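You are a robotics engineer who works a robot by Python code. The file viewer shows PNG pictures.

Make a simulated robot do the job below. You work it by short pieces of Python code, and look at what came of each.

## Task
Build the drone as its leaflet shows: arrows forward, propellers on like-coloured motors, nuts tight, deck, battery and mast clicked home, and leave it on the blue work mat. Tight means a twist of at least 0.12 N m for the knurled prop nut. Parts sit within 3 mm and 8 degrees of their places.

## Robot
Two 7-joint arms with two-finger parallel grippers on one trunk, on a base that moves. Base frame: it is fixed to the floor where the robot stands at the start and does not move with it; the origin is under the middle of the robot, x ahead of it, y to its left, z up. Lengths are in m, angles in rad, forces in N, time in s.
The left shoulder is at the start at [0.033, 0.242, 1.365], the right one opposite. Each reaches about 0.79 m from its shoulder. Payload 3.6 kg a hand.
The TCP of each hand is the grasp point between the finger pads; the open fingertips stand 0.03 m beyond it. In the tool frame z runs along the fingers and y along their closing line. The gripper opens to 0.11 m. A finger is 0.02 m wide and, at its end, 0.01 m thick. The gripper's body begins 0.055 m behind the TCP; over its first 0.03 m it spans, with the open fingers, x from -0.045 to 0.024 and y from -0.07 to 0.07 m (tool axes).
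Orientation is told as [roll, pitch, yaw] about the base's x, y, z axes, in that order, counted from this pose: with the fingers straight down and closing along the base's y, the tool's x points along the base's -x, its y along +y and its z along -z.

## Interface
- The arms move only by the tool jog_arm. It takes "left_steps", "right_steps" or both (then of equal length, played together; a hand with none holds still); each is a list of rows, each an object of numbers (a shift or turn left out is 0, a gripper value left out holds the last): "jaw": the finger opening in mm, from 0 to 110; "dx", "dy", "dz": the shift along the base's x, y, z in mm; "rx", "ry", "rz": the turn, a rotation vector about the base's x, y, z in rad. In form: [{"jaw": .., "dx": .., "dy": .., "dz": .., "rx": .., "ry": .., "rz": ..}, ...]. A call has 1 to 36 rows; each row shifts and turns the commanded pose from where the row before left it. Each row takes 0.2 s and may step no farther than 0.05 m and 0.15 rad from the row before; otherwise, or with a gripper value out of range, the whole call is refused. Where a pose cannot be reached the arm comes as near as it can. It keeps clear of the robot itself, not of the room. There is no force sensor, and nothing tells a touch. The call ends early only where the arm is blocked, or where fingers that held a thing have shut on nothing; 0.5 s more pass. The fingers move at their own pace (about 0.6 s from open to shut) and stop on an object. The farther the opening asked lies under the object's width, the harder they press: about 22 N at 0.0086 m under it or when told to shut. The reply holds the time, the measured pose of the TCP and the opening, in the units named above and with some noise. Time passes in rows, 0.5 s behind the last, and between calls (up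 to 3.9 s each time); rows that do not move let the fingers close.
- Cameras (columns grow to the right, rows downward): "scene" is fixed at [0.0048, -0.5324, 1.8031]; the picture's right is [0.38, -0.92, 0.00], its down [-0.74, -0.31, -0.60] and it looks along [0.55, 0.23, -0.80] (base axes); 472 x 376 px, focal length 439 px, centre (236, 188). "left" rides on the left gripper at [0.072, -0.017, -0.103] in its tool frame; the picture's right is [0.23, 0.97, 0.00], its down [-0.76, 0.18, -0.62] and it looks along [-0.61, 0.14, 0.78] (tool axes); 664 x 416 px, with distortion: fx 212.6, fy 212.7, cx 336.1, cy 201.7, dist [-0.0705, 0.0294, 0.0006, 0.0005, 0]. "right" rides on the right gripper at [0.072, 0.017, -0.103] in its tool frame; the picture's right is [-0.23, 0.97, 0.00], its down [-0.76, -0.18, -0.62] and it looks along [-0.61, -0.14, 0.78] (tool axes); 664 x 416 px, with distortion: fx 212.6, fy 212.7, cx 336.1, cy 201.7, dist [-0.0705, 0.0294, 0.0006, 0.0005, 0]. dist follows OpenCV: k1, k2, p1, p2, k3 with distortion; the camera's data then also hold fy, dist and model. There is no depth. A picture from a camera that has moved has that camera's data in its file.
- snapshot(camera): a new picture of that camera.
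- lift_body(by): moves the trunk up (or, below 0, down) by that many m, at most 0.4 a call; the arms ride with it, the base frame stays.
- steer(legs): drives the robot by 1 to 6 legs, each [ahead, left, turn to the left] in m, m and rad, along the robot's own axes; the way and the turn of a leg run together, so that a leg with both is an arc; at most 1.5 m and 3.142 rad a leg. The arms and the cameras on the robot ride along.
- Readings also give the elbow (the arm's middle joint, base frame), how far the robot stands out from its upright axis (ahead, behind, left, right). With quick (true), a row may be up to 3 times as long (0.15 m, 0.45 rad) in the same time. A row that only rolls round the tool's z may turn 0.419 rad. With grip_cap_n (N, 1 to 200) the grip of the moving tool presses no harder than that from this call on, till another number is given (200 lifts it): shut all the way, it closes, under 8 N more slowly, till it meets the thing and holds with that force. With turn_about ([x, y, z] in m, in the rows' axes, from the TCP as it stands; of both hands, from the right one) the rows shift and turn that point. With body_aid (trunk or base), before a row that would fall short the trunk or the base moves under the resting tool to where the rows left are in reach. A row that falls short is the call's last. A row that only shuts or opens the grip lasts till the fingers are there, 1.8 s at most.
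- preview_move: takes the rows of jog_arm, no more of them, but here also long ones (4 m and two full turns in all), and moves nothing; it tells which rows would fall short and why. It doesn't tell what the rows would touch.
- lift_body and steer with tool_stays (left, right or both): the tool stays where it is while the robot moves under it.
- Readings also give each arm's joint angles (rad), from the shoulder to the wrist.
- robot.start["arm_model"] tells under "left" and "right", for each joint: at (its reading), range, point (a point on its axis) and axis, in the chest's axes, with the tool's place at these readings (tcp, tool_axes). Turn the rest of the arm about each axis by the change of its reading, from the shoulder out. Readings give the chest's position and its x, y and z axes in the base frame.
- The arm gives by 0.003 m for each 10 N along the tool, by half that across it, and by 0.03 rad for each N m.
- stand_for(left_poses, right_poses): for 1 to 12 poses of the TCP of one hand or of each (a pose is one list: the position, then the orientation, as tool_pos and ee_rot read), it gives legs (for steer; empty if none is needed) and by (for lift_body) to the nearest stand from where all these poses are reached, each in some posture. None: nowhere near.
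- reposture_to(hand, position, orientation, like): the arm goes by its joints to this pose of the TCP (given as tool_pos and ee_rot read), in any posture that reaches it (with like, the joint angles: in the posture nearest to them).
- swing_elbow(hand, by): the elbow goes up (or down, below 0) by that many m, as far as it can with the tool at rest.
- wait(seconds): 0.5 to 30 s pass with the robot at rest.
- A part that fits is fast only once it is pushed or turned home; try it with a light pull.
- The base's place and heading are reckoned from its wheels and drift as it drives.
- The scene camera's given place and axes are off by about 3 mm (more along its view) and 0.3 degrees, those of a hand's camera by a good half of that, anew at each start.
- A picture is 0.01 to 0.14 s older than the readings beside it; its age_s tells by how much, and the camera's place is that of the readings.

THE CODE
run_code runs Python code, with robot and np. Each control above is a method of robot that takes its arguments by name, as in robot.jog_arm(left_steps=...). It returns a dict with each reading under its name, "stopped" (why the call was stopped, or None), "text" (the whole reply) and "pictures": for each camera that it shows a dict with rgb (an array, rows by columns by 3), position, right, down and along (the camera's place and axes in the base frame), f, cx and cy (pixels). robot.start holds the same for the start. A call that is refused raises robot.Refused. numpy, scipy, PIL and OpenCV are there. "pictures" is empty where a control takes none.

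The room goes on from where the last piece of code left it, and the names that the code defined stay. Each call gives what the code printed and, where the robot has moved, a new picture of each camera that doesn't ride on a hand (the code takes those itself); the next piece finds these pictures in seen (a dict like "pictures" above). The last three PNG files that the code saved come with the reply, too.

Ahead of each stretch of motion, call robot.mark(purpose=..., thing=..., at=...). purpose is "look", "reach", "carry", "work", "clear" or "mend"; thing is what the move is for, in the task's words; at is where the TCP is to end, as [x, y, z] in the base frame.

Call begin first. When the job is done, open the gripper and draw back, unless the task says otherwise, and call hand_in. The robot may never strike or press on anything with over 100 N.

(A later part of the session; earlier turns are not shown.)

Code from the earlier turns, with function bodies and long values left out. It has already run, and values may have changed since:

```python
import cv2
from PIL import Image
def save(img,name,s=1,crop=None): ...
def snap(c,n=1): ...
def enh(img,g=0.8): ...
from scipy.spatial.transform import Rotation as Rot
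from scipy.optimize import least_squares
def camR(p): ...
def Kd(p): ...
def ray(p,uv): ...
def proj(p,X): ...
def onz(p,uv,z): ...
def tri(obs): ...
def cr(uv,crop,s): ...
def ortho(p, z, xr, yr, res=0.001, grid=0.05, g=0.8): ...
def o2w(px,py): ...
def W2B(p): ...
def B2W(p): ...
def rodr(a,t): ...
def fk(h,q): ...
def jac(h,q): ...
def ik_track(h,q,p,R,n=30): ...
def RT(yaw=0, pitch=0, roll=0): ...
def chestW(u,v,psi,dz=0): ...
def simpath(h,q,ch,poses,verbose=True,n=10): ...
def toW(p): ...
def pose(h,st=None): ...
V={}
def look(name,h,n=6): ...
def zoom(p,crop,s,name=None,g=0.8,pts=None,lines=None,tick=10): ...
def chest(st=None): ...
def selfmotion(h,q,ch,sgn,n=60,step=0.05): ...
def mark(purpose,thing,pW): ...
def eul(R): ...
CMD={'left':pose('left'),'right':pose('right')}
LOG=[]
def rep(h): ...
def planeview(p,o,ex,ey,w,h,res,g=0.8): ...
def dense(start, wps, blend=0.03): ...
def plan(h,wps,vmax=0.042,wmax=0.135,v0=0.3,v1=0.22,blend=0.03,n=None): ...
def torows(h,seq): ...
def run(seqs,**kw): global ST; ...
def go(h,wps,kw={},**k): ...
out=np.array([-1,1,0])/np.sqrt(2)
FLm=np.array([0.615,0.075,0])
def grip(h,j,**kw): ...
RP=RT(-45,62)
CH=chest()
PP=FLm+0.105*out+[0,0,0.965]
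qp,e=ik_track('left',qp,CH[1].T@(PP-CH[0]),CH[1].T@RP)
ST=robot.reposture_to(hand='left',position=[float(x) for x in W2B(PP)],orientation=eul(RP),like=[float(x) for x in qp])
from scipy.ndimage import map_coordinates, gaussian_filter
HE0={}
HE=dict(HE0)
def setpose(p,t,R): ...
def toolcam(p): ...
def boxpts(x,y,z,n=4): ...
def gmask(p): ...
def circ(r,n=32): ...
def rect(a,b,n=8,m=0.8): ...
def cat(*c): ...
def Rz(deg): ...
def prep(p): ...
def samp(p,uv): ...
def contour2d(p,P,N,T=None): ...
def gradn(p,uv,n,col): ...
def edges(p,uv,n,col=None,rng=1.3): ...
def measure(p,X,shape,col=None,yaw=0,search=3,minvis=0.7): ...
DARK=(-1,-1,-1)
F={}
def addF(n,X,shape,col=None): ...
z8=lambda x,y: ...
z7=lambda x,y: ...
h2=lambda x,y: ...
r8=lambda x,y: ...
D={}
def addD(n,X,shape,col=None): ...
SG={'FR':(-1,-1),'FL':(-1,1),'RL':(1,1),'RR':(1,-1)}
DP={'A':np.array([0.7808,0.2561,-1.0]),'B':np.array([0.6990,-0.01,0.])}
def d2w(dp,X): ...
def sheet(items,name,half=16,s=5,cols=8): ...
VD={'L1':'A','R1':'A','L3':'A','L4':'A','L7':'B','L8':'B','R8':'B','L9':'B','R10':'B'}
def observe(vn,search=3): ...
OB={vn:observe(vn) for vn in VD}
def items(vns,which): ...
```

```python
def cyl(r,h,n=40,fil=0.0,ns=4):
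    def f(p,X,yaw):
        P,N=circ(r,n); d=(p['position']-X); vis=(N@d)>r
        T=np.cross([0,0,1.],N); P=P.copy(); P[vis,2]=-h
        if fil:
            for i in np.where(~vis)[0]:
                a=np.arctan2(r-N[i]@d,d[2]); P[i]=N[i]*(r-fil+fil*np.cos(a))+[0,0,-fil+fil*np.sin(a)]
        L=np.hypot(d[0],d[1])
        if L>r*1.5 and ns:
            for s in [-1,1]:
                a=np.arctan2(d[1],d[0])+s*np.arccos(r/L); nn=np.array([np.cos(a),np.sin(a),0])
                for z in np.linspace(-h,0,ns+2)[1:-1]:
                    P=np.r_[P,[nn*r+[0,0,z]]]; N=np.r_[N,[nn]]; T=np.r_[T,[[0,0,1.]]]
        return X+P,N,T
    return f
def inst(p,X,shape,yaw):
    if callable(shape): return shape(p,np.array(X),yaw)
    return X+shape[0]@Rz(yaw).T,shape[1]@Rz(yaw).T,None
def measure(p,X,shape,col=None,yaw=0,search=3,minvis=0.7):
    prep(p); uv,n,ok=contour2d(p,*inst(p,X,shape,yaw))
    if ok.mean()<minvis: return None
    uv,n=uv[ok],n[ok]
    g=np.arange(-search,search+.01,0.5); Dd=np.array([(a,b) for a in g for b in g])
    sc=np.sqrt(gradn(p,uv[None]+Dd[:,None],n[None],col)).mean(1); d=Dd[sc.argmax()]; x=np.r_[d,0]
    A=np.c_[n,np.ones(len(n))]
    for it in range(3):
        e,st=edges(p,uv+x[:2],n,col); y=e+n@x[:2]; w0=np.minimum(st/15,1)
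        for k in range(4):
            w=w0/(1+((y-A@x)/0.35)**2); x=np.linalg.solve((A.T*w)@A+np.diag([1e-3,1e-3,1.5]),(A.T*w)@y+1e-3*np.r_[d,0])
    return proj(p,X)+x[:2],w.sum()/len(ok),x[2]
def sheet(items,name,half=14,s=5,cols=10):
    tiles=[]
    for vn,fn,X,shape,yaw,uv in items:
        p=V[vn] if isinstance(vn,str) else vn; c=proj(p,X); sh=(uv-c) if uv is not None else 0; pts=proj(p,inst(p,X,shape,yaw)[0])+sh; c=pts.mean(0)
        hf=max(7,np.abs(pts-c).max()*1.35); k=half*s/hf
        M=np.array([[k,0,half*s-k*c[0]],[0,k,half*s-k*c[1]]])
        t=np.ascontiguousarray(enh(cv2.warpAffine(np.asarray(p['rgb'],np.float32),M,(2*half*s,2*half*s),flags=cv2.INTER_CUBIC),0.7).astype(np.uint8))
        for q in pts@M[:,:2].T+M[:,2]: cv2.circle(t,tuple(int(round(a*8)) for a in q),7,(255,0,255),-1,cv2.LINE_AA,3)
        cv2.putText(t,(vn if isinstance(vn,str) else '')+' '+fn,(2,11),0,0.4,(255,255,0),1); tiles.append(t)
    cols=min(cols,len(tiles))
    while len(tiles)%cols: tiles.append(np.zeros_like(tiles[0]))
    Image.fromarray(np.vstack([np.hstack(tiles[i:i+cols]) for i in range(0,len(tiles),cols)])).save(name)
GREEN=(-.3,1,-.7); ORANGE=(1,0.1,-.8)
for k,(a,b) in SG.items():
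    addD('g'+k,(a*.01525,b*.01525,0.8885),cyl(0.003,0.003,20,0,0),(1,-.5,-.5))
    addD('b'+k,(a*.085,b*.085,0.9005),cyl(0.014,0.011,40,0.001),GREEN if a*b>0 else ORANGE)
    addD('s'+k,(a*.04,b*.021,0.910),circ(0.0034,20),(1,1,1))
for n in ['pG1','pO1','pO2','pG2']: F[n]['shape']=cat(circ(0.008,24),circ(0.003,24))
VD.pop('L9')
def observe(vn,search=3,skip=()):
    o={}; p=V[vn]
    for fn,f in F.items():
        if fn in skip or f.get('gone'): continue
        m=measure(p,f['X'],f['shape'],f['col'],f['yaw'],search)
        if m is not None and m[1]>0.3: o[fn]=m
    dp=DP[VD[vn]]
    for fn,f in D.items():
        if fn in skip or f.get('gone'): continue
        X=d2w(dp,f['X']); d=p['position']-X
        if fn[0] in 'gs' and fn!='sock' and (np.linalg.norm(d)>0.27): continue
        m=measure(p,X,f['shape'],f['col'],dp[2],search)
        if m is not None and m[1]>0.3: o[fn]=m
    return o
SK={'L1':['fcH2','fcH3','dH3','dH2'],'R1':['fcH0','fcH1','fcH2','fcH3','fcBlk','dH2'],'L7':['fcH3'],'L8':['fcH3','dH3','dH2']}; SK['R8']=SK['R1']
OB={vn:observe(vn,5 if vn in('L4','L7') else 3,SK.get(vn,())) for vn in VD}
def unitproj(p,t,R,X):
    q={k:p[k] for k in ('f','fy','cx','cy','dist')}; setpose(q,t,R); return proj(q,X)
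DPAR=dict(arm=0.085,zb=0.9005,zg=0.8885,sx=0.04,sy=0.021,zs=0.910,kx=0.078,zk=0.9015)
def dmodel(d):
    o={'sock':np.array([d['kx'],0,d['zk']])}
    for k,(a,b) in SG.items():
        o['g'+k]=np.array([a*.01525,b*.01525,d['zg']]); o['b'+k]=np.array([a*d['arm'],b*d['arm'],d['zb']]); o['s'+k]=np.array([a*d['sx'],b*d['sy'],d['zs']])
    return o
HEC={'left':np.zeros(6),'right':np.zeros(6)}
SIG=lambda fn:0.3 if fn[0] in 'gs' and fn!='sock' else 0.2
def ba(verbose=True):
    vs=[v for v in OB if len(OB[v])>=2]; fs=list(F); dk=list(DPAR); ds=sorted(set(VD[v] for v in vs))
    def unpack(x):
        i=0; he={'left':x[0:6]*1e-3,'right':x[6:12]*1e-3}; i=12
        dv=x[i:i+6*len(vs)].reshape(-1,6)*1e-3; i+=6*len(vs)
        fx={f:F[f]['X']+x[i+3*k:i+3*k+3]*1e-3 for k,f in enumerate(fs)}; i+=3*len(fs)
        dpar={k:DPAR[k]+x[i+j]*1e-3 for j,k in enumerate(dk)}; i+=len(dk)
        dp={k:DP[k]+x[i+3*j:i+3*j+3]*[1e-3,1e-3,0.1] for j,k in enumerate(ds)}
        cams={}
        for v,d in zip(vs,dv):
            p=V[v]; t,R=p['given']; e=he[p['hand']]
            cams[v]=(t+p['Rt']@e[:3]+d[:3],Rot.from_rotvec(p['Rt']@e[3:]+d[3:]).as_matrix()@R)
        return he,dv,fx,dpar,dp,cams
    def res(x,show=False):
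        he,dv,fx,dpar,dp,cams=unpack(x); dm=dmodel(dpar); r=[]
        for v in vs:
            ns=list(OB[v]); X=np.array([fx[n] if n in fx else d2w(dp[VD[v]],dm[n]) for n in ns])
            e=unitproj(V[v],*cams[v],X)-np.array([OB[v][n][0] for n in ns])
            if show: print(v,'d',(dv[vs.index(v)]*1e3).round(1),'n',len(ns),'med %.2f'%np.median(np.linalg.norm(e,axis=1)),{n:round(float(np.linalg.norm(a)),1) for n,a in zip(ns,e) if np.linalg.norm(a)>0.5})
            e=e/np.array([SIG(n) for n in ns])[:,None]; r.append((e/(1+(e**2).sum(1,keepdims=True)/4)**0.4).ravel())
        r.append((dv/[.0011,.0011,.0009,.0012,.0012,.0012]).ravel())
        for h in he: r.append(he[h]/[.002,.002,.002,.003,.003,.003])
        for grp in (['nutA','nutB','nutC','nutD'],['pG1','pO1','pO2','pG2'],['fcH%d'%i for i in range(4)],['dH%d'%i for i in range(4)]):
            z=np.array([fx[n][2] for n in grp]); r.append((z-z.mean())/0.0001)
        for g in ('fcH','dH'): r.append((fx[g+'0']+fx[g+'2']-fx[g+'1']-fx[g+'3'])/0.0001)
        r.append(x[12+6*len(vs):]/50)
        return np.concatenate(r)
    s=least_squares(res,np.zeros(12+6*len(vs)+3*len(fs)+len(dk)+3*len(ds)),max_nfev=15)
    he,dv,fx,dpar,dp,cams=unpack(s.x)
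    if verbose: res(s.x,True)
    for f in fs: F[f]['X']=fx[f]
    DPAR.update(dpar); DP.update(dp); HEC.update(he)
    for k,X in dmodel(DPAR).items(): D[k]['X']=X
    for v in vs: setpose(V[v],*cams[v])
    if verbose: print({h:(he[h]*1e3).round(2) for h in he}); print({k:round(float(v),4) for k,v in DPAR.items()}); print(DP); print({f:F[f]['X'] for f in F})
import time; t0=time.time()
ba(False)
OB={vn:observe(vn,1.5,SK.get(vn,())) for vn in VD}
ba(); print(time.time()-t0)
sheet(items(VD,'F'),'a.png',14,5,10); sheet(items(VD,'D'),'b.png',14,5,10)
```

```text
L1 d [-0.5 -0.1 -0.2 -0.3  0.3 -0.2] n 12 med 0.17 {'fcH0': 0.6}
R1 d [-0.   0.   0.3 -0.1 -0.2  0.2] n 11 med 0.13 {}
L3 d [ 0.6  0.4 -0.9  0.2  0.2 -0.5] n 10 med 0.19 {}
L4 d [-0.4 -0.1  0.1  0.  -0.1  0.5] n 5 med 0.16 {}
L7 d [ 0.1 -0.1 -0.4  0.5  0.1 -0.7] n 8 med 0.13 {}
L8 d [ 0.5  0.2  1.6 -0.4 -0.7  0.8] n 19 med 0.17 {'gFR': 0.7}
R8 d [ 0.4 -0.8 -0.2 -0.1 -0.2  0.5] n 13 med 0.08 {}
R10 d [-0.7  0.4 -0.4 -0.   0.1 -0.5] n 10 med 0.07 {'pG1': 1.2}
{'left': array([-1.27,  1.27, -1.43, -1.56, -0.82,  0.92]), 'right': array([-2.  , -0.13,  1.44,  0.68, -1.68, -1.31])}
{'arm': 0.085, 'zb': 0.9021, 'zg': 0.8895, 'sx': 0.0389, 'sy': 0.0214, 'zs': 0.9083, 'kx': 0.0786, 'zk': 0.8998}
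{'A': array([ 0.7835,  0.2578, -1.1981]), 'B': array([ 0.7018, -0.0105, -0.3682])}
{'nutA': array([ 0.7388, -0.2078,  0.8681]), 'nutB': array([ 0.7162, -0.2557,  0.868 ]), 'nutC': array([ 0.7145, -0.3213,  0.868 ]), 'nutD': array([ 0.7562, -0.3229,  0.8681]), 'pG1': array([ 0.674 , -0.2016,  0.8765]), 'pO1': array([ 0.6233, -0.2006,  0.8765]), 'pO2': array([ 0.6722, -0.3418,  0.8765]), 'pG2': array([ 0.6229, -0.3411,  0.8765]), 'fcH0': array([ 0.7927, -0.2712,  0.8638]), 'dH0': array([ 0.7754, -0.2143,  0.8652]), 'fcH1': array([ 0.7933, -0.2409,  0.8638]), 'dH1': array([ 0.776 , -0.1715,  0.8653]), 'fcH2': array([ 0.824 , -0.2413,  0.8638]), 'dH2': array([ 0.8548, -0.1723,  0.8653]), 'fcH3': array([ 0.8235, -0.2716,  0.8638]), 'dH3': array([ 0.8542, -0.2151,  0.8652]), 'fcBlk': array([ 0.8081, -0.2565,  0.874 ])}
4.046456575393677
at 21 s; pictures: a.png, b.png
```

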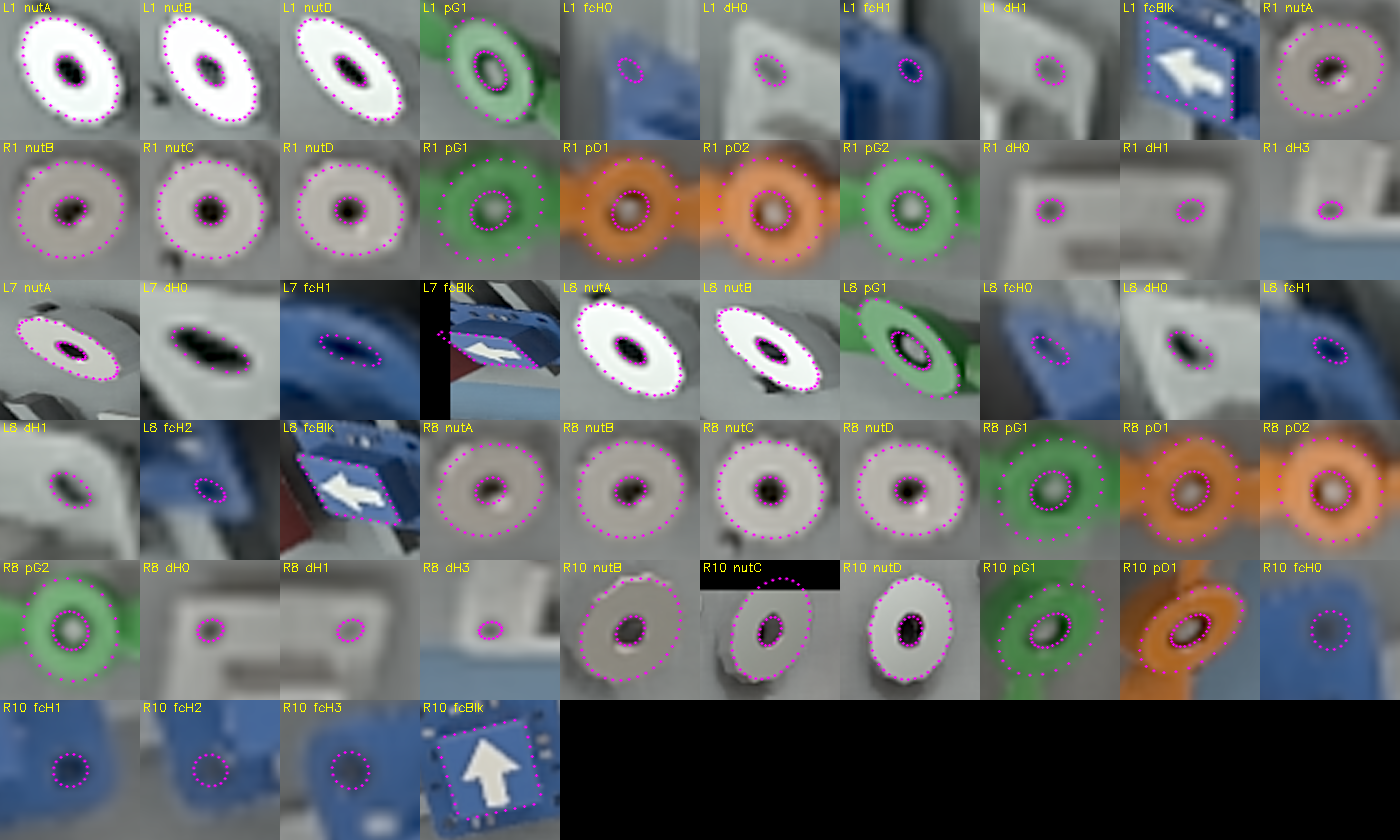

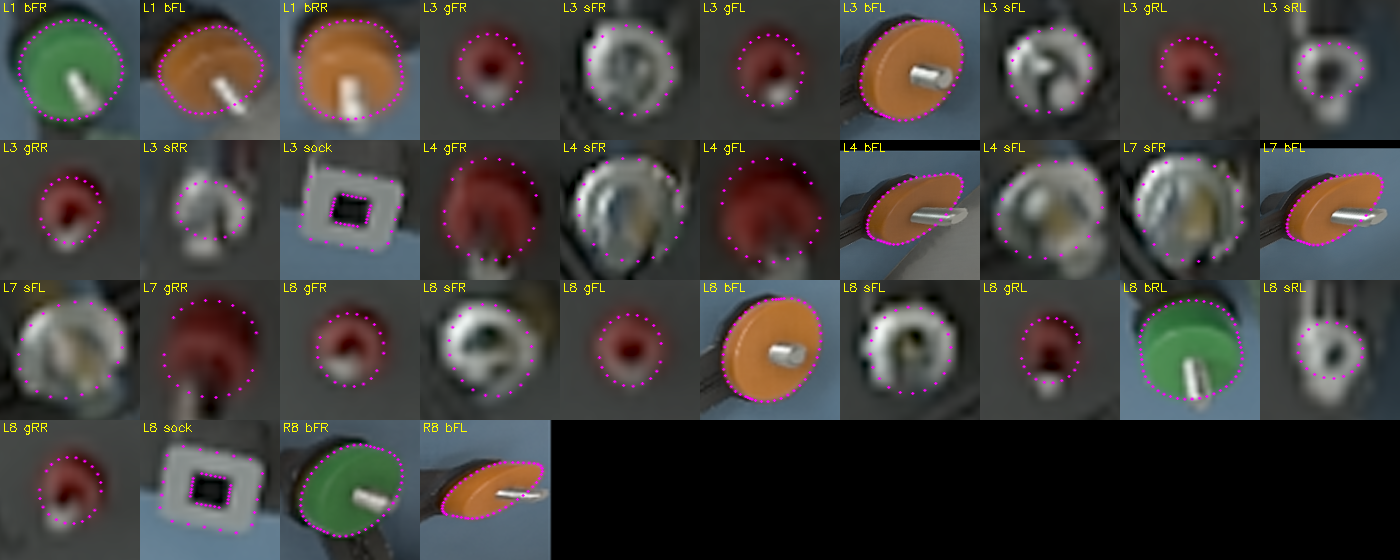

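```python
def updHE():
    for h in HE: HE[h]=(HE0[h][0]+HEC[h][:3],Rot.from_rotvec(HEC[h][3:]).as_matrix()@HE0[h][1])
updHE(); print(HE['right'][0],HE['left'][0])
def flines(w,a=0.01,zt=0.03):
    return [[(a,s*w/2,z) for z in np.linspace(-.04,zt,8)]+[(-a,s*w/2,z) for z in np.linspace(zt,-.04,8)] for s in (-1,1)]
a=zoom(toolcam(V['R8']),(195,160,285,260),7,g=0.5,lines=flines(.1101)); b=zoom(toolcam(V['R8']),(405,125,495,225),7,g=0.5,lines=flines(.1101))
save(np.hstack([a,b]),'a.png')
zoom(toolcam(V['R10']),(255,135,425,250),8,'b.png',g=0.7,lines=flines(.0441))
zoom('L10',(245,120,315,230),9,'c.png',g=0.6)
```

```text
[ 0.07    0.0169 -0.1016] [ 0.0707 -0.0157 -0.1044]
at 21 s; pictures: a.png, b.png, c.png
```

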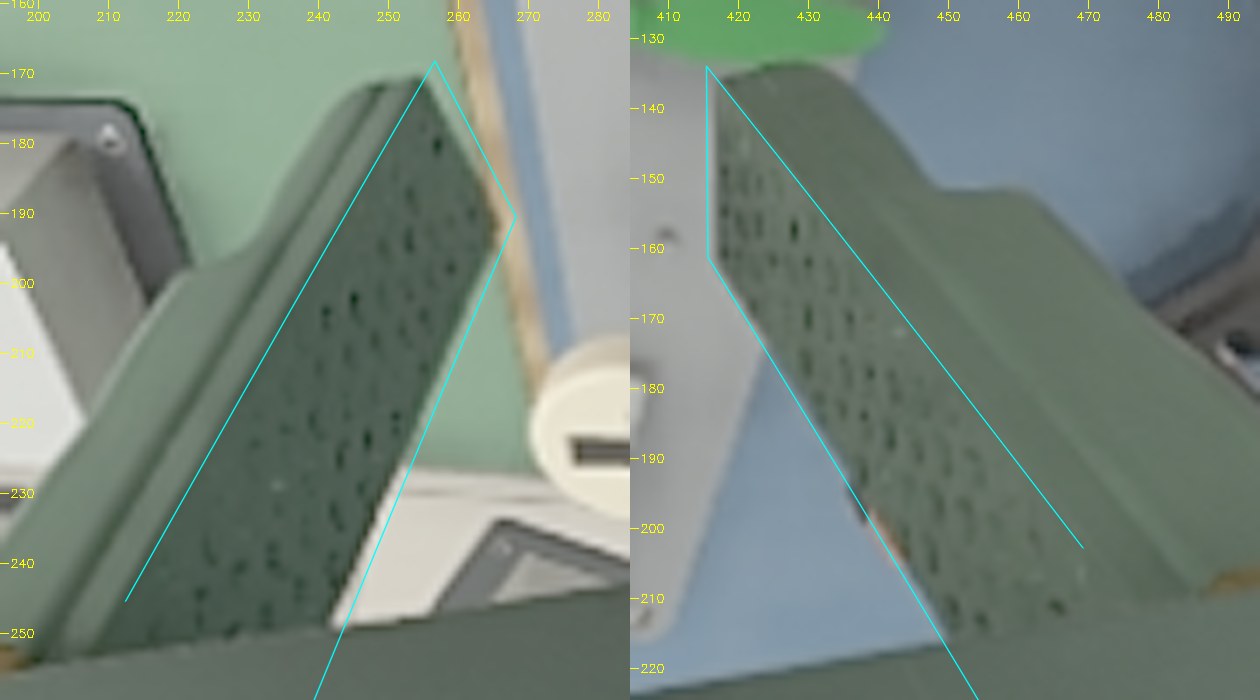

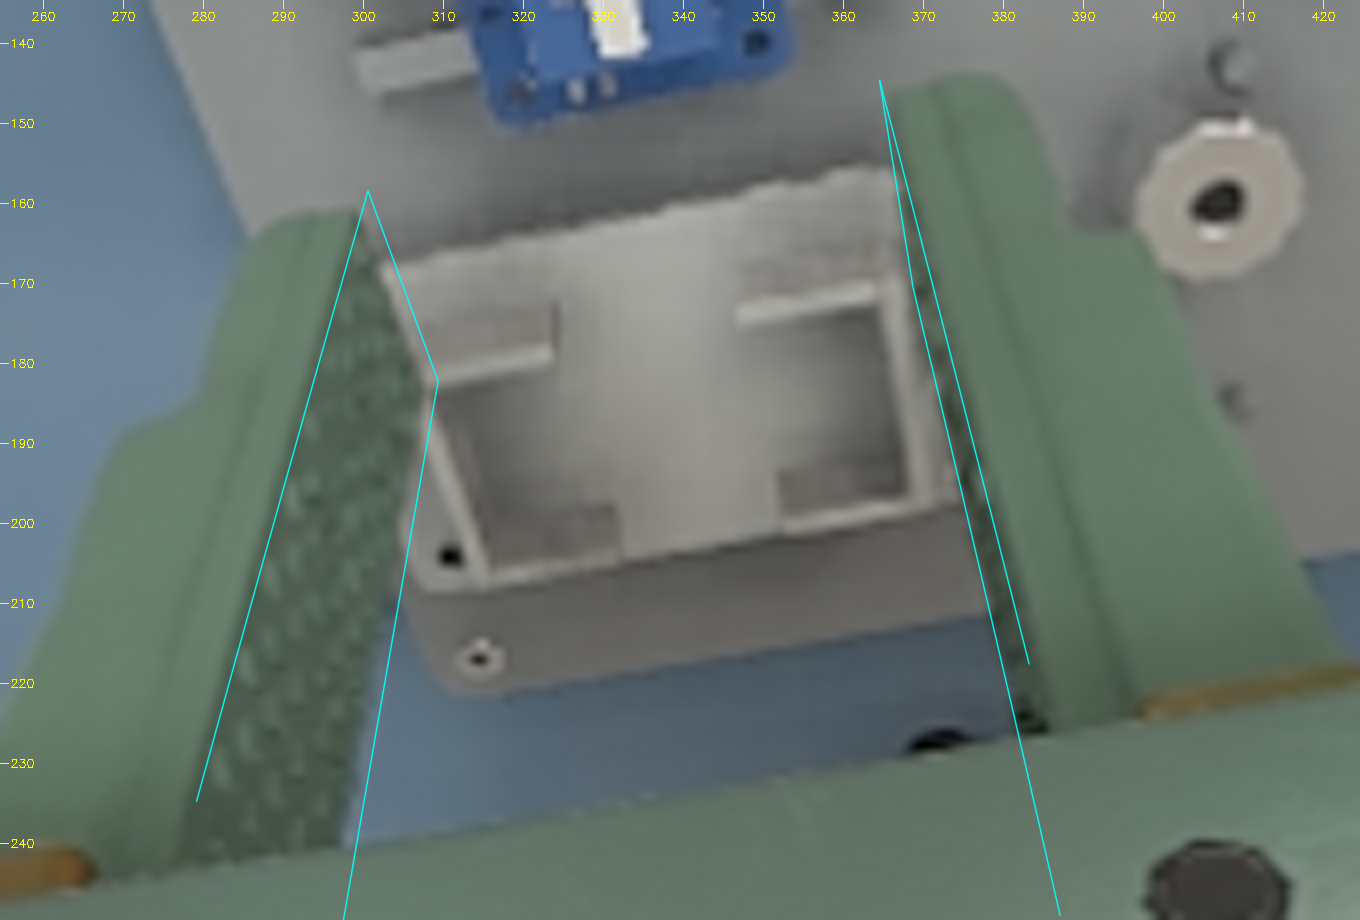

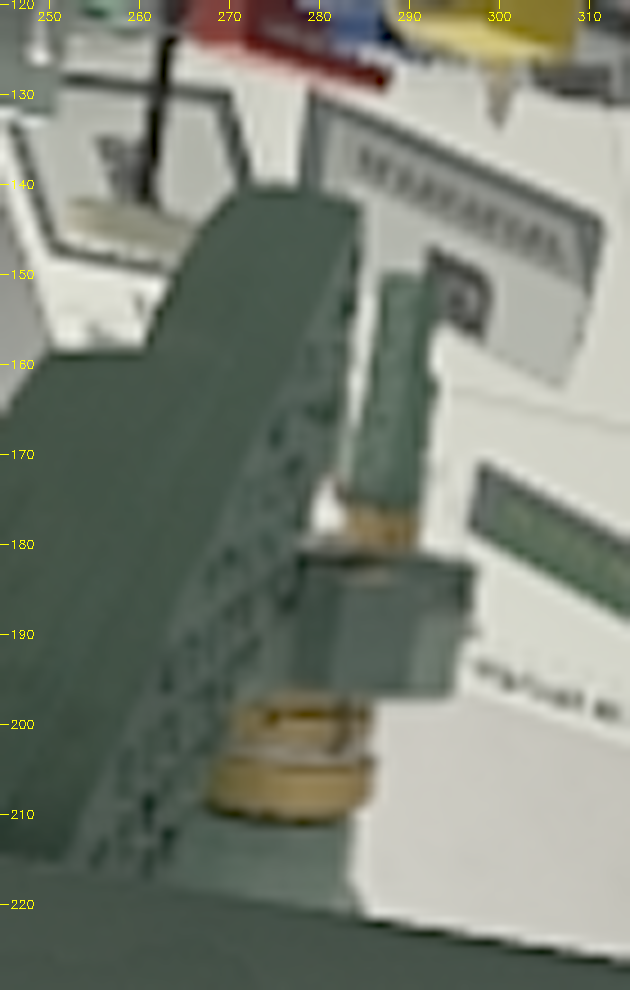

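```python
tc=toolcam(V['R8'])
ob=[(.1101,-1,1,(254.8,170.6)),(.1101,-1,-1,(265.7,192.8)),(.1101,1,1,(417.4,136.2)),(.1101,1,-1,(417.8,162.3)),(.0441,-1,1,(299.3,160.7)),(.0441,-1,-1,(307.8,184)),(.0441,1,1,(366,146.5))]
f=lambda x:np.concatenate([proj(tc,[x[0]+e*x[1],x[2]+s*(w/2+x[3]),x[4]])-uv for w,s,e,uv in ob])
s=least_squares(f,[0,.01,0,0,.03]); print('xc,half,yc,gap,ztip',s.x*1000,s.fun.round(2))
def tcp_of(p):
    t,R=HE[p['hand']]; Rt=camR(p)@R.T; return p['position']-Rt@t,Rt
c0=LOG[0][1]['right']
for vn,c in [('R1',c0),('R8',c0),('R10',CMD['right']),('L3',((0.78,0.255,0.995),RT(0))),('L4',((0.782,0.256,0.899),RT(-1))),('L7',((0.7,-0.01,0.899),RT(0))),('L8',((0.7,0.01,1.0),RT(0)))]:
    t,R=tcp_of(V[vn]); print(vn,'vis-cmd',((t-c[0])*1e3).round(1),(Rot.from_matrix(R@c[1].T).as_rotvec()*1e3).round(1),'read-cmd',((V[vn]['tcp']-c[0])*1e3).round(1))
```

```text
xc,half,yc,gap,ztip [ 0.1973  9.6058 -0.0629  0.5709 26.9461] [-0.14  0.23  0.43 -0.41  0.29 -0.3  -0.09  0.17 -0.2   0.21 -0.02 -0.02 -0.22  0.09]
R1 vis-cmd [ 0.2  1.8 -1.1] [0.7 0.2 0.2] read-cmd [0. 0. 0.]
R8 vis-cmd [ 0.6  1.7 -1.4] [0.8 0.3 0.2] read-cmd [ 1.6  1.3 -0.5]
R10 vis-cmd [ 0.4  1.  -0.7] [-3.3  0.8 -1.6] read-cmd [1.1 3.3 0.4]
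L3 vis-cmd [-2.5 -0.8 -1.7] [-0.5 -0.6 -4.2] read-cmd [ 0.8 -0.3 -1.5]
L4 vis-cmd [-1.1 -0.1 -0.9] [0.2 3.5 4.8] read-cmd [ 0.4  0.9 -1.4]
L7 vis-cmd [-1.5 -0.9 -0.5] [-0.1 -1.1 -0.5] read-cmd [-0.6  0.4 -0.2]
L8 vis-cmd [-2.1  0.8 -1.6] [-2.2 -2.1 -0.3] read-cmd [-1.3  0.6 -2. ]
at 21 s; pictures: none, as the robot has not moved
```

```python
ZT=0.0278
def pnp(vn,ob=None,freeD=False,show=True):
    p=V[vn]; ob=OB[vn] if ob is None else ob; e=HEC[p['hand']]; t,R=p['given']
    t0=t+p['Rt']@e[:3]; R0_=Rot.from_rotvec(p['Rt']@e[3:]).as_matrix()@R; ns=list(ob); dp0=DP[VD[vn]]
    def cam(x): return t0+x[:3]*1e-3,Rot.from_rotvec(x[3:6]*1e-3).as_matrix()@R0_
    if not ns: setpose(p,t0,R0_); print(vn,'no landmarks'); return dp0
    def err(x):
        dp=dp0+x[6:]*[1e-3,1e-3,.5]*freeD
        return unitproj(p,*cam(x),np.array([F[n]['X'] if n in F else d2w(dp,D[n]['X']) for n in ns]))-np.array([ob[n][0] for n in ns])
    def res(x):
        e=err(x)/np.array([SIG(n) for n in ns])[:,None]
        return np.r_[(e/(1+(e**2).sum(1,keepdims=True)/4)**0.4).ravel(),x[:6]/[1.1,1.1,1.0,.9,.9,.9],x[6:]/5]
    x0=least_squares(lambda x:np.r_[err(x).ravel()/.5,x[:6],x[6:]/5],np.zeros(9),loss='soft_l1').x
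    s=least_squares(res,x0); setpose(p,*cam(s.x)); e=np.linalg.norm(err(s.x),axis=1)
    sd=np.sqrt(np.diag(np.linalg.inv(s.jac.T@s.jac)))
    if show: print(vn,'d',s.x[:6].round(1),'sd',sd[:3].round(2),{n:round(float(a),1) for n,a in zip(ns,e)})
    return dp0+s.x[6:]*[1e-3,1e-3,.5]*freeD
CUR='B'; NV={'left':10,'right':10}
def see(h,skip=(),n=8,search=3,show=True,freeD=False):
    NV[h]+=1; vn=h[0].upper()+str(NV[h]); p=look(vn,h,n); p['given']=(np.array(p['position']),camR(p)); VD[vn]=CUR; p['cmd']=(CMD[h][0].copy(),CMD[h][1].copy())
    relook(vn,skip,search,show,freeD); return vn
def relook(vn,skip=(),search=3,show=True,freeD=False):
    p=V[vn]; e=HEC[p['hand']]; t,R=p['given']; setpose(p,t+p['Rt']@e[:3],Rot.from_rotvec(p['Rt']@e[3:]).as_matrix()@R)
    SK[vn]=list(skip)
    OB[vn]=observe(vn,search,skip); pnp(vn,show=False,freeD=freeD)
    if not freeD: OB[vn]=observe(vn,1,skip)
    p['dp']=pnp(vn,show=show,freeD=freeD)
    t,R=tcp_of(p)
    if show and 'cmd' in p: print('  tcp',t,'vis-cmd',((t-p['cmd'][0])*1e3).round(1),(Rot.from_matrix(R@p['cmd'][1].T).as_rotvec()*1e3).round(1),('drone',p['dp']) if freeD else '')
CMD['right']=(CMD['right'][0]+[0.0004,0.0011,-0.0008],CMD['right'][1])
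G=np.array([0.8083,-0.2563,0.8660+ZT])
mark('reach','flight controller board',G)
go('right',[(G+[0,0,0.03],RT(89.1),36),(G,)],vmax=0.028)
vn=see('right',['fcH1','fcH2','dH0','dH1','dH2','dH3'])
save(enh(V[vn]['rgb']),'a.png',2); sheet(items([vn],'FD'),'b.png')
```

```text
6 rows right t=22.4 stop None p [ 0.8083 -0.2554  0.8947] err mm [-0.   0.9  0.9] rot err mrad [-2.   0.  -0.9] w 0.0361
   q [0.271, 0.157, 0.103, 1.463, 2.539, 2.121, 0.997] elbow [ 0.523 -0.29   1.075] chest z 1.3643
R11 d [-2.1 -0.6 -0.5 -0.3 -0.3 -0.5] sd [0.13 0.13 0.17] {'nutB': 0.3, 'nutD': 0.2, 'pO1': 0.1, 'fcH0': 0.5, 'fcH3': 0.2, 'fcBlk': 0.3}
  tcp [ 0.808  -0.2562  0.893 ] vis-cmd [-0.3  0.1 -0.8] [-2.2 -0.2 -1.5]
at 23 s; pictures: scene, a.png, b.png
```

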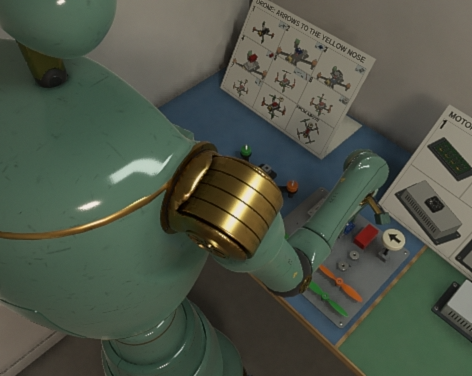

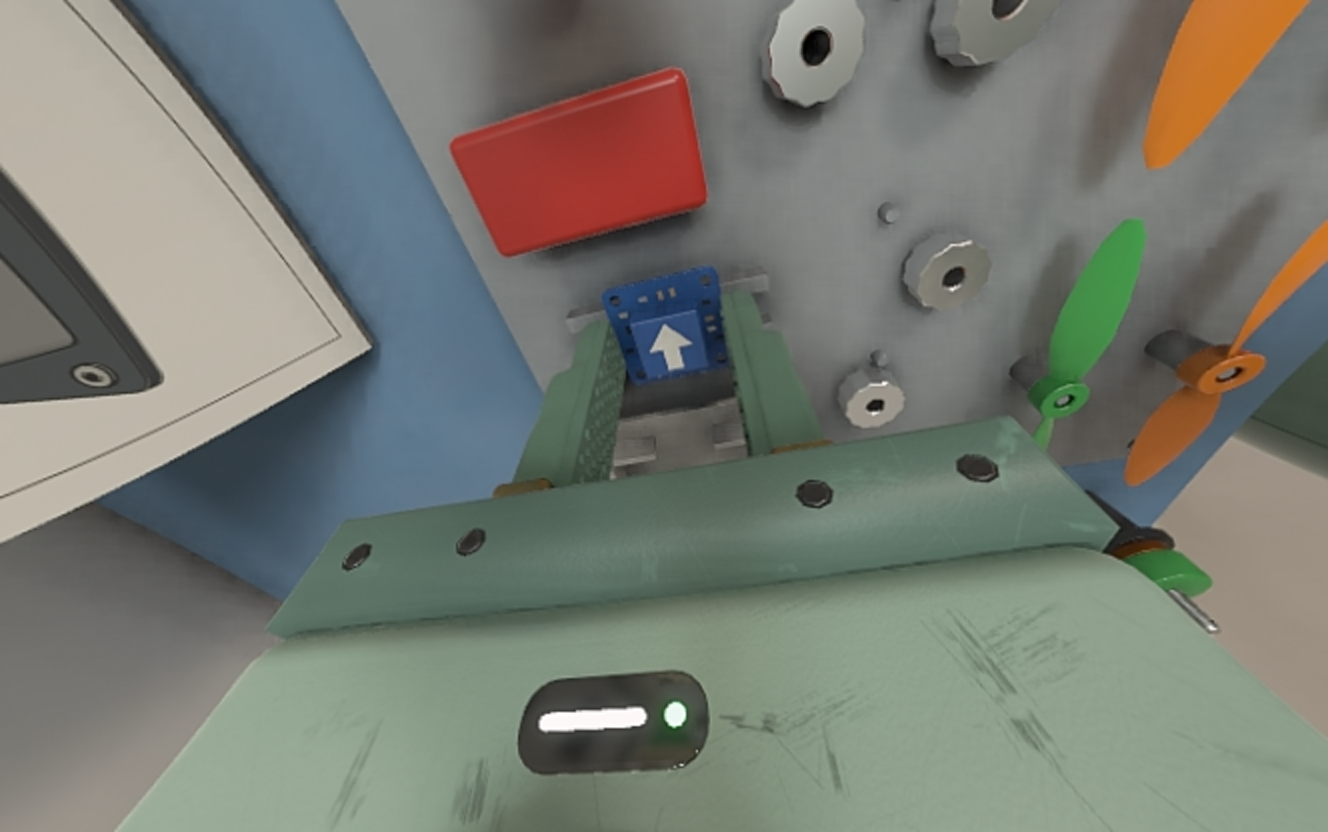

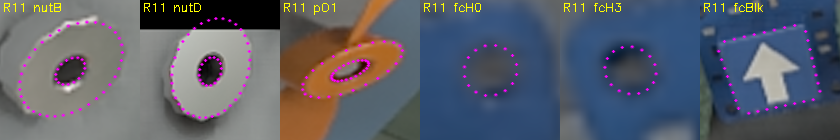

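```python
def zalong(p,uv,xy):
    s=least_squares(lambda z:proj(p,[xy[0],xy[1],z[0]])-uv,[0.9]); return s.x[0].round(4),s.fun.round(1)
for k,uv in [('gFR',(636,327)),('gFL',(738,348)),('gRR',(618,409)),('gRL',(709,425)),('sFR',(620,265)),('sFL',(808,308)),('bFL',(1263,154))]:
    print(k,'tip',zalong(V['L4'],h2(*uv),d2w(DP['A'],D[k]['X'])))
grip('right',15)
for n in F:
    if n.startswith('fc'): F[n]['gone']=True
vn=see('right',['dH0','dH1','dH2','dH3'])
assert 0.018<ST['right_width']<0.024
T=np.array([DP['B'][0],DP['B'][1],0.9205])
mark('carry','flight controller board',T)
go('right',[((G[0],G[1],0.972),),((T[0],T[1],0.972),RT(-0.4)),((T[0],T[1],0.938),)],v0=0.25)
vn=see('right',['gFR','gFL','gRR','gRL'])
vl=see('left',list(F)+['bRR','sock'])
save(enh(V[vn]['rgb']),'a.png',2); sheet(items([vn,vl],'FD'),'b.png'); save(zoom(vl,(260,70,420,170),7)[::-1,::-1],'c.png')
```

```text
gFR tip (np.float64(0.8969), array([-1. , -0.1]))
gFL tip (np.float64(0.8965), array([-0.1,  0. ]))
gRR tip (np.float64(0.8967), array([-0.5, -0.1]))
gRL tip (np.float64(0.8966), array([-0.5,  0.1]))
sFR tip (np.float64(0.9154), array([-0.3, -0.1]))
sFL tip (np.float64(0.915), array([-0.1,  0.1]))
bFL tip (np.float64(0.9185), array([-0.1,  2.2]))
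1 rows right t=23.7 stop None p [ 0.8085 -0.2552  0.8949] err mm [0.2 1.1 1.1] rot err mrad [-2.   0.  -0.9] w 0.0212
   q [0.271, 0.157, 0.101, 1.463, 2.539, 2.122, 0.997] elbow [ 0.523 -0.29   1.075] chest z 1.3642
R12 d [-2.1 -0.5 -0.5 -0.3 -0.1 -0.5] sd [0.13 0.14 0.23] {'nutB': 0.1, 'nutD': 0.1, 'pO1': 0.1}
  tcp [ 0.8081 -0.256   0.893 ] vis-cmd [-0.2  0.3 -0.8] [-1.9  0.  -1.2] 
PREVIEW: right hand would fall short: row 15 (row 15: the arm would meet the robot's body; short by 0.015 m and 0.105 rad; another posture of the arm reaches the last pose; with body_aid the robot looks for a place from which the rows are in reach)
Traceback (most recent call last):
  File "code29", line 13, in <module>
    go('right',[((G[0],G[1],0.972),),((T[0],T[1],0.972),RT(-0.4)),((T[0],T[1],0.938),)],v0=0.25)
    ~~^^^^^^^^^^^^^^^^^^^^^^^^^^^^^^^^^^^^^^^^^^^^^^^^^^^^^^^^^^^^^^^^^^^^^^^^^^^^^^^^^^^^^^^^^^
  File "code13", line 62, in go
    def go(h,wps,kw={},**k): run({h:plan(h,wps,**k)},**kw)
                             ~~~^^^^^^^^^^^^^^^^^^^^^^^^^^
  File "code13", line 53, in run
    print('PREVIEW:',pv['text']); raise RuntimeError('not in reach')
                                  ^^^^^^^^^^^^^^^^^^^^^^^^^^^^^^^^^^
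RuntimeError: not in reach
at 24 s; pictures: scene
```

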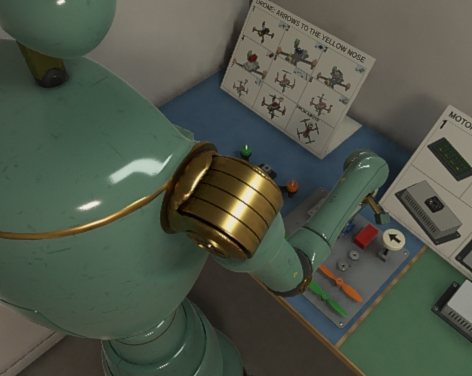

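```python
CH=chest(); q0=np.array(ST['right_joint angles'])
seq=plan('right',[((G[0],G[1],0.972),),((T[0],T[1],0.972),RT(-0.4)),((T[0],T[1],0.938),)],v0=0.25)
simpath('right',q0,CH,[(str(i+1),s[0],s[1]) for i,s in enumerate(seq)][11:],n=4)
sm=selfmotion('right',q0,CH,+1)
for i,(q,el) in enumerate(sm):
    if i%4==0 or i==len(sm)-1: print(i,q.round(2),el.round(3))
for nm,p,R in [('centre',(T[0],T[1],0.93),RT(0)),('RL',(.787,.074,.935),RT(135)),('FL',(.617,.075,.935),RT(45)),('FR',(.617,-.095,.935),RT(135))]:
    q=simpath('right',q0,CH,[(nm,p,R)])[0]
    s2=selfmotion('right',q,CH,+1)
    for i,(q,el) in enumerate(s2):
        if i%6==0 or i==len(s2)-1: print('    ',i,q.round(2),el.round(3))
```

```text
12       err 0.0000 [ 0.21 -0.28 -0.11  1.78  1.8   2.61  2.01] elbow [ 0.466 -0.159  1.074] max v -0.159
13       err 0.0000 [ 0.19 -0.34 -0.13  1.77  1.77  2.56  2.19] elbow [ 0.457 -0.143  1.079] max v -0.143
14       err 0.0001 [ 0.18 -0.38 -0.16  1.74  1.77  2.53  2.38] elbow [ 0.451 -0.131  1.083] max v -0.131
15       err 0.0001 [ 0.18 -0.38 -0.2   1.72  1.8   2.49  2.57] elbow [ 0.449 -0.131  1.083] max v -0.131
16       err 0.0000 [ 0.16 -0.38 -0.19  1.66  1.9   2.36  2.67] elbow [ 0.445 -0.132  1.082] max v -0.131
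17       err 0.0001 [ 0.16 -0.38 -0.18  1.64  1.94  2.3   2.71] elbow [ 0.443 -0.132  1.082] max v -0.132
0 [0.27 0.18 0.08 1.46 2.57 2.12 1.02] [ 0.523 -0.296  1.072]
4 [ 0.27  0.26 -0.02  1.46  2.68  2.09  1.12] [ 0.527 -0.317  1.077]
8 [ 0.27  0.33 -0.11  1.46  2.8   2.05  1.22] [ 0.532 -0.337  1.083]
10 [ 0.28  0.37 -0.16  1.46  2.86  2.03  1.27] [ 0.535 -0.346  1.087]
centre   err 0.0000 [ 0.15 -0.38 -0.18  1.62  1.97  2.26  2.73] elbow [ 0.443 -0.133  1.081] max v -0.133
RL       err 0.0000 [ 0.64 -0.3  -0.38  0.96  2.47  1.99  0.86] elbow [ 0.572 -0.119  1.137] max v -0.119
     0 [ 0.65 -0.28 -0.41  0.96  2.5   1.99  0.87] [ 0.574 -0.122  1.137]
     6 [ 0.7  -0.2  -0.58  0.96  2.7   1.98  0.98] [ 0.591 -0.138  1.14 ]
     10 [ 0.73 -0.15 -0.7   0.96  2.83  1.95  1.06] [ 0.602 -0.148  1.144]
FL       err 0.0000 [ 0.1  -0.36 -0.56  1.58  2.02  2.31  2.31] elbow [ 0.422 -0.134  1.079] max v -0.134
     0 [ 0.08 -0.38 -0.54  1.58  2.    2.29  2.29] [ 0.417 -0.13   1.082]
FR       err 0.0001 [ 0.01  0.23 -0.58  2.07  2.37  2.47  0.74] elbow [ 0.441 -0.314  1.056] max v -0.293
     0 [ 0.02  0.24 -0.6   2.07  2.39  2.46  0.77] [ 0.446 -0.318  1.057]
     6 [ 0.1   0.34 -0.7   2.07  2.55  2.39  0.95] [ 0.473 -0.339  1.065]
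     12 [ 0.18  0.43 -0.81  2.07  2.71  2.31  1.13] [ 0.501 -0.356  1.077]
     18 [ 0.28  0.5  -0.94  2.07  2.86  2.22  1.3 ] [ 0.528 -0.369  1.092]
at 24 s; pictures: none, as the robot has not moved
```

```python
def pv(h,wps,**k):
    rows,_=torows(h,plan(h,wps,**k)); return len(rows),robot.preview_move(**{h+'_steps':rows})['text']
def pvl(h,wps):
    seq=[];R=CMD[h][1]
    for w in wps:
        R=w[1] if len(w)>1 and w[1] is not None else R; seq.append((np.array(w[0],float),R,None))
    return robot.preview_move(**{h+'_steps':torows(h,seq)[0]})['text']
E=((T[0],T[1],0.92),)
for z in [0.965,0.99,1.01]:
    print(z,'plain',pv('right',[((G[0],G[1],z),),((T[0],T[1],z),RT(-0.4)),E]))
    print(z,'rot early',pv('right',[((G[0],G[1],z),RT(70)),((0.76,-0.14,z),RT(-0.4)),((T[0],T[1],z),),E]))
    print(z,'via near',pv('right',[((G[0],G[1],z),),((0.70,-0.2,z),RT(45)),((T[0],T[1],z),RT(-0.4)),E]))
    print(z,'via far',pv('right',[((G[0],G[1],z),),((0.80,-0.05,z),RT(30)),((T[0],T[1],z),RT(-0.4)),E]))
print('no turn',pv('right',[((G[0],G[1],.97),),((T[0],T[1],.97),),E]))
```

```text
0.965 plain (17, "right hand would fall short: row 15 (row 15: the arm would meet the robot's body; short by 0.02 m and 0.07 rad; another posture of the arm reaches the last pose; with body_aid the robot looks for a place from which the rows are in reach)")
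0.965 rot early (19, "right hand would fall short: row 17 (row 17: the arm would meet the robot's body; short by 0.018 m and 0.0 rad; another posture of the arm reaches the last pose; with body_aid the robot looks for a place from which the rows are in reach)")
0.965 via near (17, "right hand would fall short: row 14 (row 14: the arm would meet the robot's body; short by 0.011 m and 0.052 rad; another posture of the arm reaches the last pose; with body_aid the robot looks for a place from which the rows are in reach)")
0.965 via far (17, "right hand would fall short: row 15 (row 15: the arm would meet the robot's body; short by 0.02 m and 0.07 rad; another posture of the arm reaches the last pose; with body_aid the robot looks for a place from which the rows are in reach)")
0.99 plain (18, "right hand would fall short: row 16 (row 16: the arm would meet the robot's body; short by 0.03 m and 0.0 rad; another posture of the arm reaches the last pose; with body_aid the robot looks for a place from which the rows are in reach)")
0.99 rot early (19, "right hand would fall short: row 17 (row 17: the arm would meet the robot's body; short by 0.032 m and 0.0 rad; another posture of the arm reaches the last pose; with body_aid the robot looks for a place from which the rows are in reach)")
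0.99 via near (18, "right hand would fall short: row 16 (row 16: the arm would meet the robot's body; short by 0.021 m and 0.0 rad; another posture of the arm reaches the last pose; with body_aid the robot looks for a place from which the rows are in reach)")
0.99 via far (18, "right hand would fall short: row 16 (row 16: the arm would meet the robot's body; short by 0.032 m and 0.0 rad; another posture of the arm reaches the last pose; with body_aid the robot looks for a place from which the rows are in reach)")
1.01 plain (19, "right hand would fall short: row 19 (row 19: the arm would meet the robot's body; short by 0.005 m and 0.0 rad; another posture of the arm reaches the last pose; with body_aid the robot looks for a place from which the rows are in reach)")
1.01 rot early (20, "right hand would fall short: row 20 (row 20: the arm would meet the robot's body; short by 0.007 m and 0.0 rad; another posture of the arm reaches the last pose; with body_aid the robot looks for a place from which the rows are in reach)")
1.01 via near (19, "right hand would fall short: row 19 (row 19: the arm would meet the robot's body; short by 0.008 m and 0.0 rad; another posture of the arm reaches the last pose; with body_aid the robot looks for a place from which the rows are in reach)")
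1.01 via far (19, "right hand would fall short: row 18 (row 18: the arm would meet the robot's body; short by 0.022 m and 0.0 rad; another posture of the arm reaches the last pose; with body_aid the robot looks for a place from which the rows are in reach)")
no turn (12, 'every row is in reach')
at 24 s; pictures: scene
```

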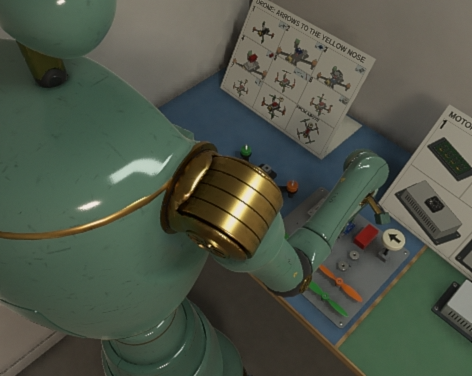

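```python
def posture(h,p,R,j3,q0=None):
    # IK with the third joint fixed
    c,Rc=CH; q=np.array(ST[h+'_joint angles'] if q0 is None else q0,float); pc=Rc.T@(np.array(p)-c); R1=Rc.T@R
    p0,R0_,_,_=fk(h,q); rv=Rot.from_matrix(R1@R0_.T).as_rotvec(); j30=q[2]
    for t in list(np.linspace(0,1,25))+[1,1]:
        q[2]=j30+(j3-j30)*t
        for k in range(3):
            J,pp,RR,_=jac(h,q); e=np.r_[p0+(pc-p0)*t-pp,Rot.from_matrix(Rot.from_rotvec(rv*t).as_matrix()@R0_@RR.T).as_rotvec()]; J[:,2]=0
            q=q+J.T@np.linalg.solve(J@J.T+1e-6*np.eye(6),e)
    return q,np.linalg.norm(e),c+Rc@fk(h,q)[2][3]
for nm,p,R in [('centre',(T[0],T[1],0.93),RT(0)),('centreHi',(T[0],T[1],0.975),RT(0)),('RL',(.787,.074,.935),RT(135)),('FL',(.617,.075,.935),RT(45)),('FR',(.617,-.095,.935),RT(135)),('RR',(.787,-.095,.935),RT(45)),('deck',(.815,-.193,.895),RT(90)),('nutC',(.714,-.32,.885),RT(90)),('pG2',(.623,-.341,.897),RT(90))]:
    print(nm)
    for j3 in [0,-0.3,-0.6,-0.9]:
        q,e,el=posture('right',p,R,j3); print('   ',q.round(2),'%.4f'%e,el.round(3))
qa=simpath('right',q0,CH,[('up',(G[0],G[1],0.975),CMD['right'][1])])[0]
qb=posture('right',(T[0],T[1],0.975),RT(-0.4),-0.55)[0]
for t in np.linspace(0,1,7):
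    p,R,pts,_=fk('right',qa+(qb-qa)*t); print((CH[0]+CH[1]@p).round(3),(CH[1]@R)[:,2].round(2))
```

```text
centre
    [ 0.14 -0.56  0.    1.62  1.85  2.12  2.64] 0.0000 [ 0.424 -0.092  1.103]
    [ 0.19 -0.25 -0.3   1.62  2.08  2.33  2.83] 0.0000 [ 0.461 -0.163  1.072]
    [ 0.32  0.02 -0.6   1.62  2.46  2.33  3.16] 0.0000 [ 0.517 -0.227  1.071]
    [ 0.5   0.22 -0.9   1.62  2.88  2.17  3.54] 0.0000 [ 0.574 -0.269  1.096]
centreHi
    [ 0.16 -0.63  0.    1.73  1.66  2.3   2.46] 0.0000 [ 0.423 -0.073  1.117]
    [ 0.21 -0.28 -0.3   1.73  1.83  2.61  2.58] 0.0000 [ 0.466 -0.152  1.077]
    [ 0.36  0.02 -0.6   1.73  2.28  2.62  2.98] 0.0000 [ 0.529 -0.225  1.076]
    [ 0.56  0.24 -0.9   1.73  2.83  2.37  3.48] 0.0000 [ 0.591 -0.271  1.106]
RL
    [ 0.61 -0.48  0.    0.96  2.11  1.93  0.69] 0.0000 [ 0.543 -0.081  1.147]
    [ 0.63 -0.33 -0.3   0.96  2.39  1.99  0.81] 0.0000 [ 0.565 -0.111  1.138]
    [ 0.7  -0.19 -0.6   0.96  2.72  1.98  0.99] 0.0000 [ 0.593 -0.14   1.14 ]
    [ 0.81 -0.08 -0.9   0.96  3.08  1.89  1.19] 0.0000 [ 0.622 -0.162  1.155]
FL
    [-0.12 -0.96  0.    1.58  1.66  1.71  2.08] 0.0000 [ 0.349 -0.017  1.183]
    [-0.05 -0.64 -0.3   1.58  1.8   2.07  2.15] 0.0000 [ 0.37  -0.076  1.118]
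    [ 0.12 -0.32 -0.6   1.58  2.06  2.33  2.34] 0.0000 [ 0.431 -0.142  1.077]
    [ 0.35 -0.09 -0.9   1.58  2.48  2.33  2.69] 0.0000 [ 0.508 -0.189  1.076]
FR
    [-0.24 -0.6   0.    2.07  1.83  2.12  0.04] 0.0000 [ 0.328 -0.106  1.108]
    [-0.16 -0.13 -0.3   2.07  1.99  2.46  0.3 ] 0.0000 [ 0.368 -0.226  1.056]
    [ 0.02  0.25 -0.6   2.07  2.4   2.45  0.78] 0.0000 [ 0.447 -0.319  1.057]
    [ 0.25  0.48 -0.9   2.07  2.81  2.25  1.25] 0.0000 [ 0.521 -0.365  1.087]
RR
    [ 0.34 -0.2   0.    1.52  2.11  2.3   1.78] 0.0000 [ 0.513 -0.176  1.081]
    [ 0.38  0.06 -0.3   1.52  2.46  2.31  2.07] 0.0000 [ 0.543 -0.243  1.08 ]
    [ 0.49  0.29 -0.6   1.52  2.87  2.17  2.42] 0.0000 [ 0.58  -0.296  1.101]
    [ 0.64  0.44 -0.9   1.52  3.23  1.97  2.72] 0.0000 [ 0.617 -0.329  1.135]
deck
    [0.33 0.08 0.   1.41 2.5  2.11 1.09] 0.0000 [ 0.534 -0.26   1.075]
    [ 0.37  0.31 -0.3   1.41  2.85  2.02  1.38] 0.0000 [ 0.554 -0.319  1.09 ]
    [ 0.46  0.5  -0.6   1.41  3.18  1.87  1.66] 0.0000 [ 0.581 -0.36   1.118]
    [ 0.61  0.63 -0.9   1.41  3.46  1.69  1.88] 0.0000 [ 0.608 -0.385  1.15 ]
nutC
    [-0.11  0.48  0.    1.79  2.97  1.98  1.28] 0.0000 [ 0.439 -0.408  1.086]
    [-0.05  0.78 -0.3   1.79  3.32  1.73  1.67] 0.0000 [ 0.474 -0.47   1.135]
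    [ 0.09  0.97 -0.6   1.79  3.54  1.52  1.92] 0.0000 [ 0.509 -0.497  1.176]
    [ 0.29  1.08 -0.9   1.79  3.68  1.37  2.09] 0.0000 [ 0.537 -0.507  1.207]
pG2
    [-0.47  0.69  0.    2.07  3.18  1.78  1.59] 0.0000 [ 0.375 -0.481  1.139]
    [-0.39  1.04 -0.3   2.07  3.44  1.47  2.02] 0.0000 [ 0.437 -0.532  1.201]
    [-0.2   1.21 -0.6   2.07  3.55  1.3   2.24] 0.0000 [ 0.479 -0.543  1.236]
    [ 0.04  1.29 -0.9   2.07  3.59  1.2   2.37] 0.0000 [ 0.505 -0.545  1.255]
up       err 0.0000 [ 0.31  0.34 -0.03  1.68  2.5   2.52  0.92] elbow [ 0.541 -0.337  1.087] max v -0.294
[ 0.808 -0.256  0.975] [-0.  0. -1.]
[ 0.795 -0.214  0.966] [-0.02 -0.   -1.  ]
[ 0.779 -0.171  0.961] [-0.03 -0.01 -1.  ]
[ 0.762 -0.129  0.96 ] [-0.03 -0.01 -1.  ]
[ 0.744 -0.088  0.961] [-0.03 -0.01 -1.  ]
[ 0.724 -0.049  0.967] [-0.02 -0.01 -1.  ]
[ 0.702 -0.01   0.975] [-0.  0. -1.]
at 24 s; pictures: none, as the robot has not moved
```

```python
def repo(h,p,R,q):
    global ST
    ST=robot.reposture_to(hand=h,position=[float(x) for x in W2B(p)],orientation=eul(R),like=[float(x) for x in q])
    CMD[h]=(np.array(p,float),R.copy()); rep(h)
    if ST['stopped']: print(ST['text']); raise RuntimeError('stopped')
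mark('carry','flight controller board',T)
go('right',[((G[0],G[1],0.92),),((G[0]-.005,G[1]+.015,0.985),RT(85))],v0=0.25,v1=0.5)
pB=np.array([T[0],T[1],0.985]); qb=posture('right',pB,RT(-0.4),-0.42)[0]; print(qb)
repo('right',pB,RT(-0.4),qb)
vn=see('right',['sock','sRR','sRL','gRR','gRL'])
save(enh(V[vn]['rgb']),'a.png',2); sheet(items([vn],'FD'),'b.png')
print(pv('right',[((T[0],T[1],0.917),)]))
```

```text
5 rows right t=25.2 stop None p [ 0.8044 -0.2383  0.9865] err mm [1.1 3.  1.5] rot err mrad [0.1 1.  2.6] w 0.0212
   q [0.318, 0.284, -0.03, 1.721, 2.358, 2.635, 0.897] elbow [ 0.541 -0.323  1.086] chest z 1.3641
[ 0.2746 -0.1572 -0.42    1.7507  1.8918  2.761   2.6258]
Traceback (most recent call last):
  File "code33", line 10, in <module>
    repo('right',pB,RT(-0.4),qb)
    ~~~~^^^^^^^^^^^^^^^^^^^^^^^^
  File "code33", line 4, in repo
    ST=robot.reposture_to(hand=h,position=[float(x) for x in W2B(p)],orientation=eul(R),like=[float(x) for x in q])
Refused: it found no way there; nothing moved
at 25 s; pictures: scene
```

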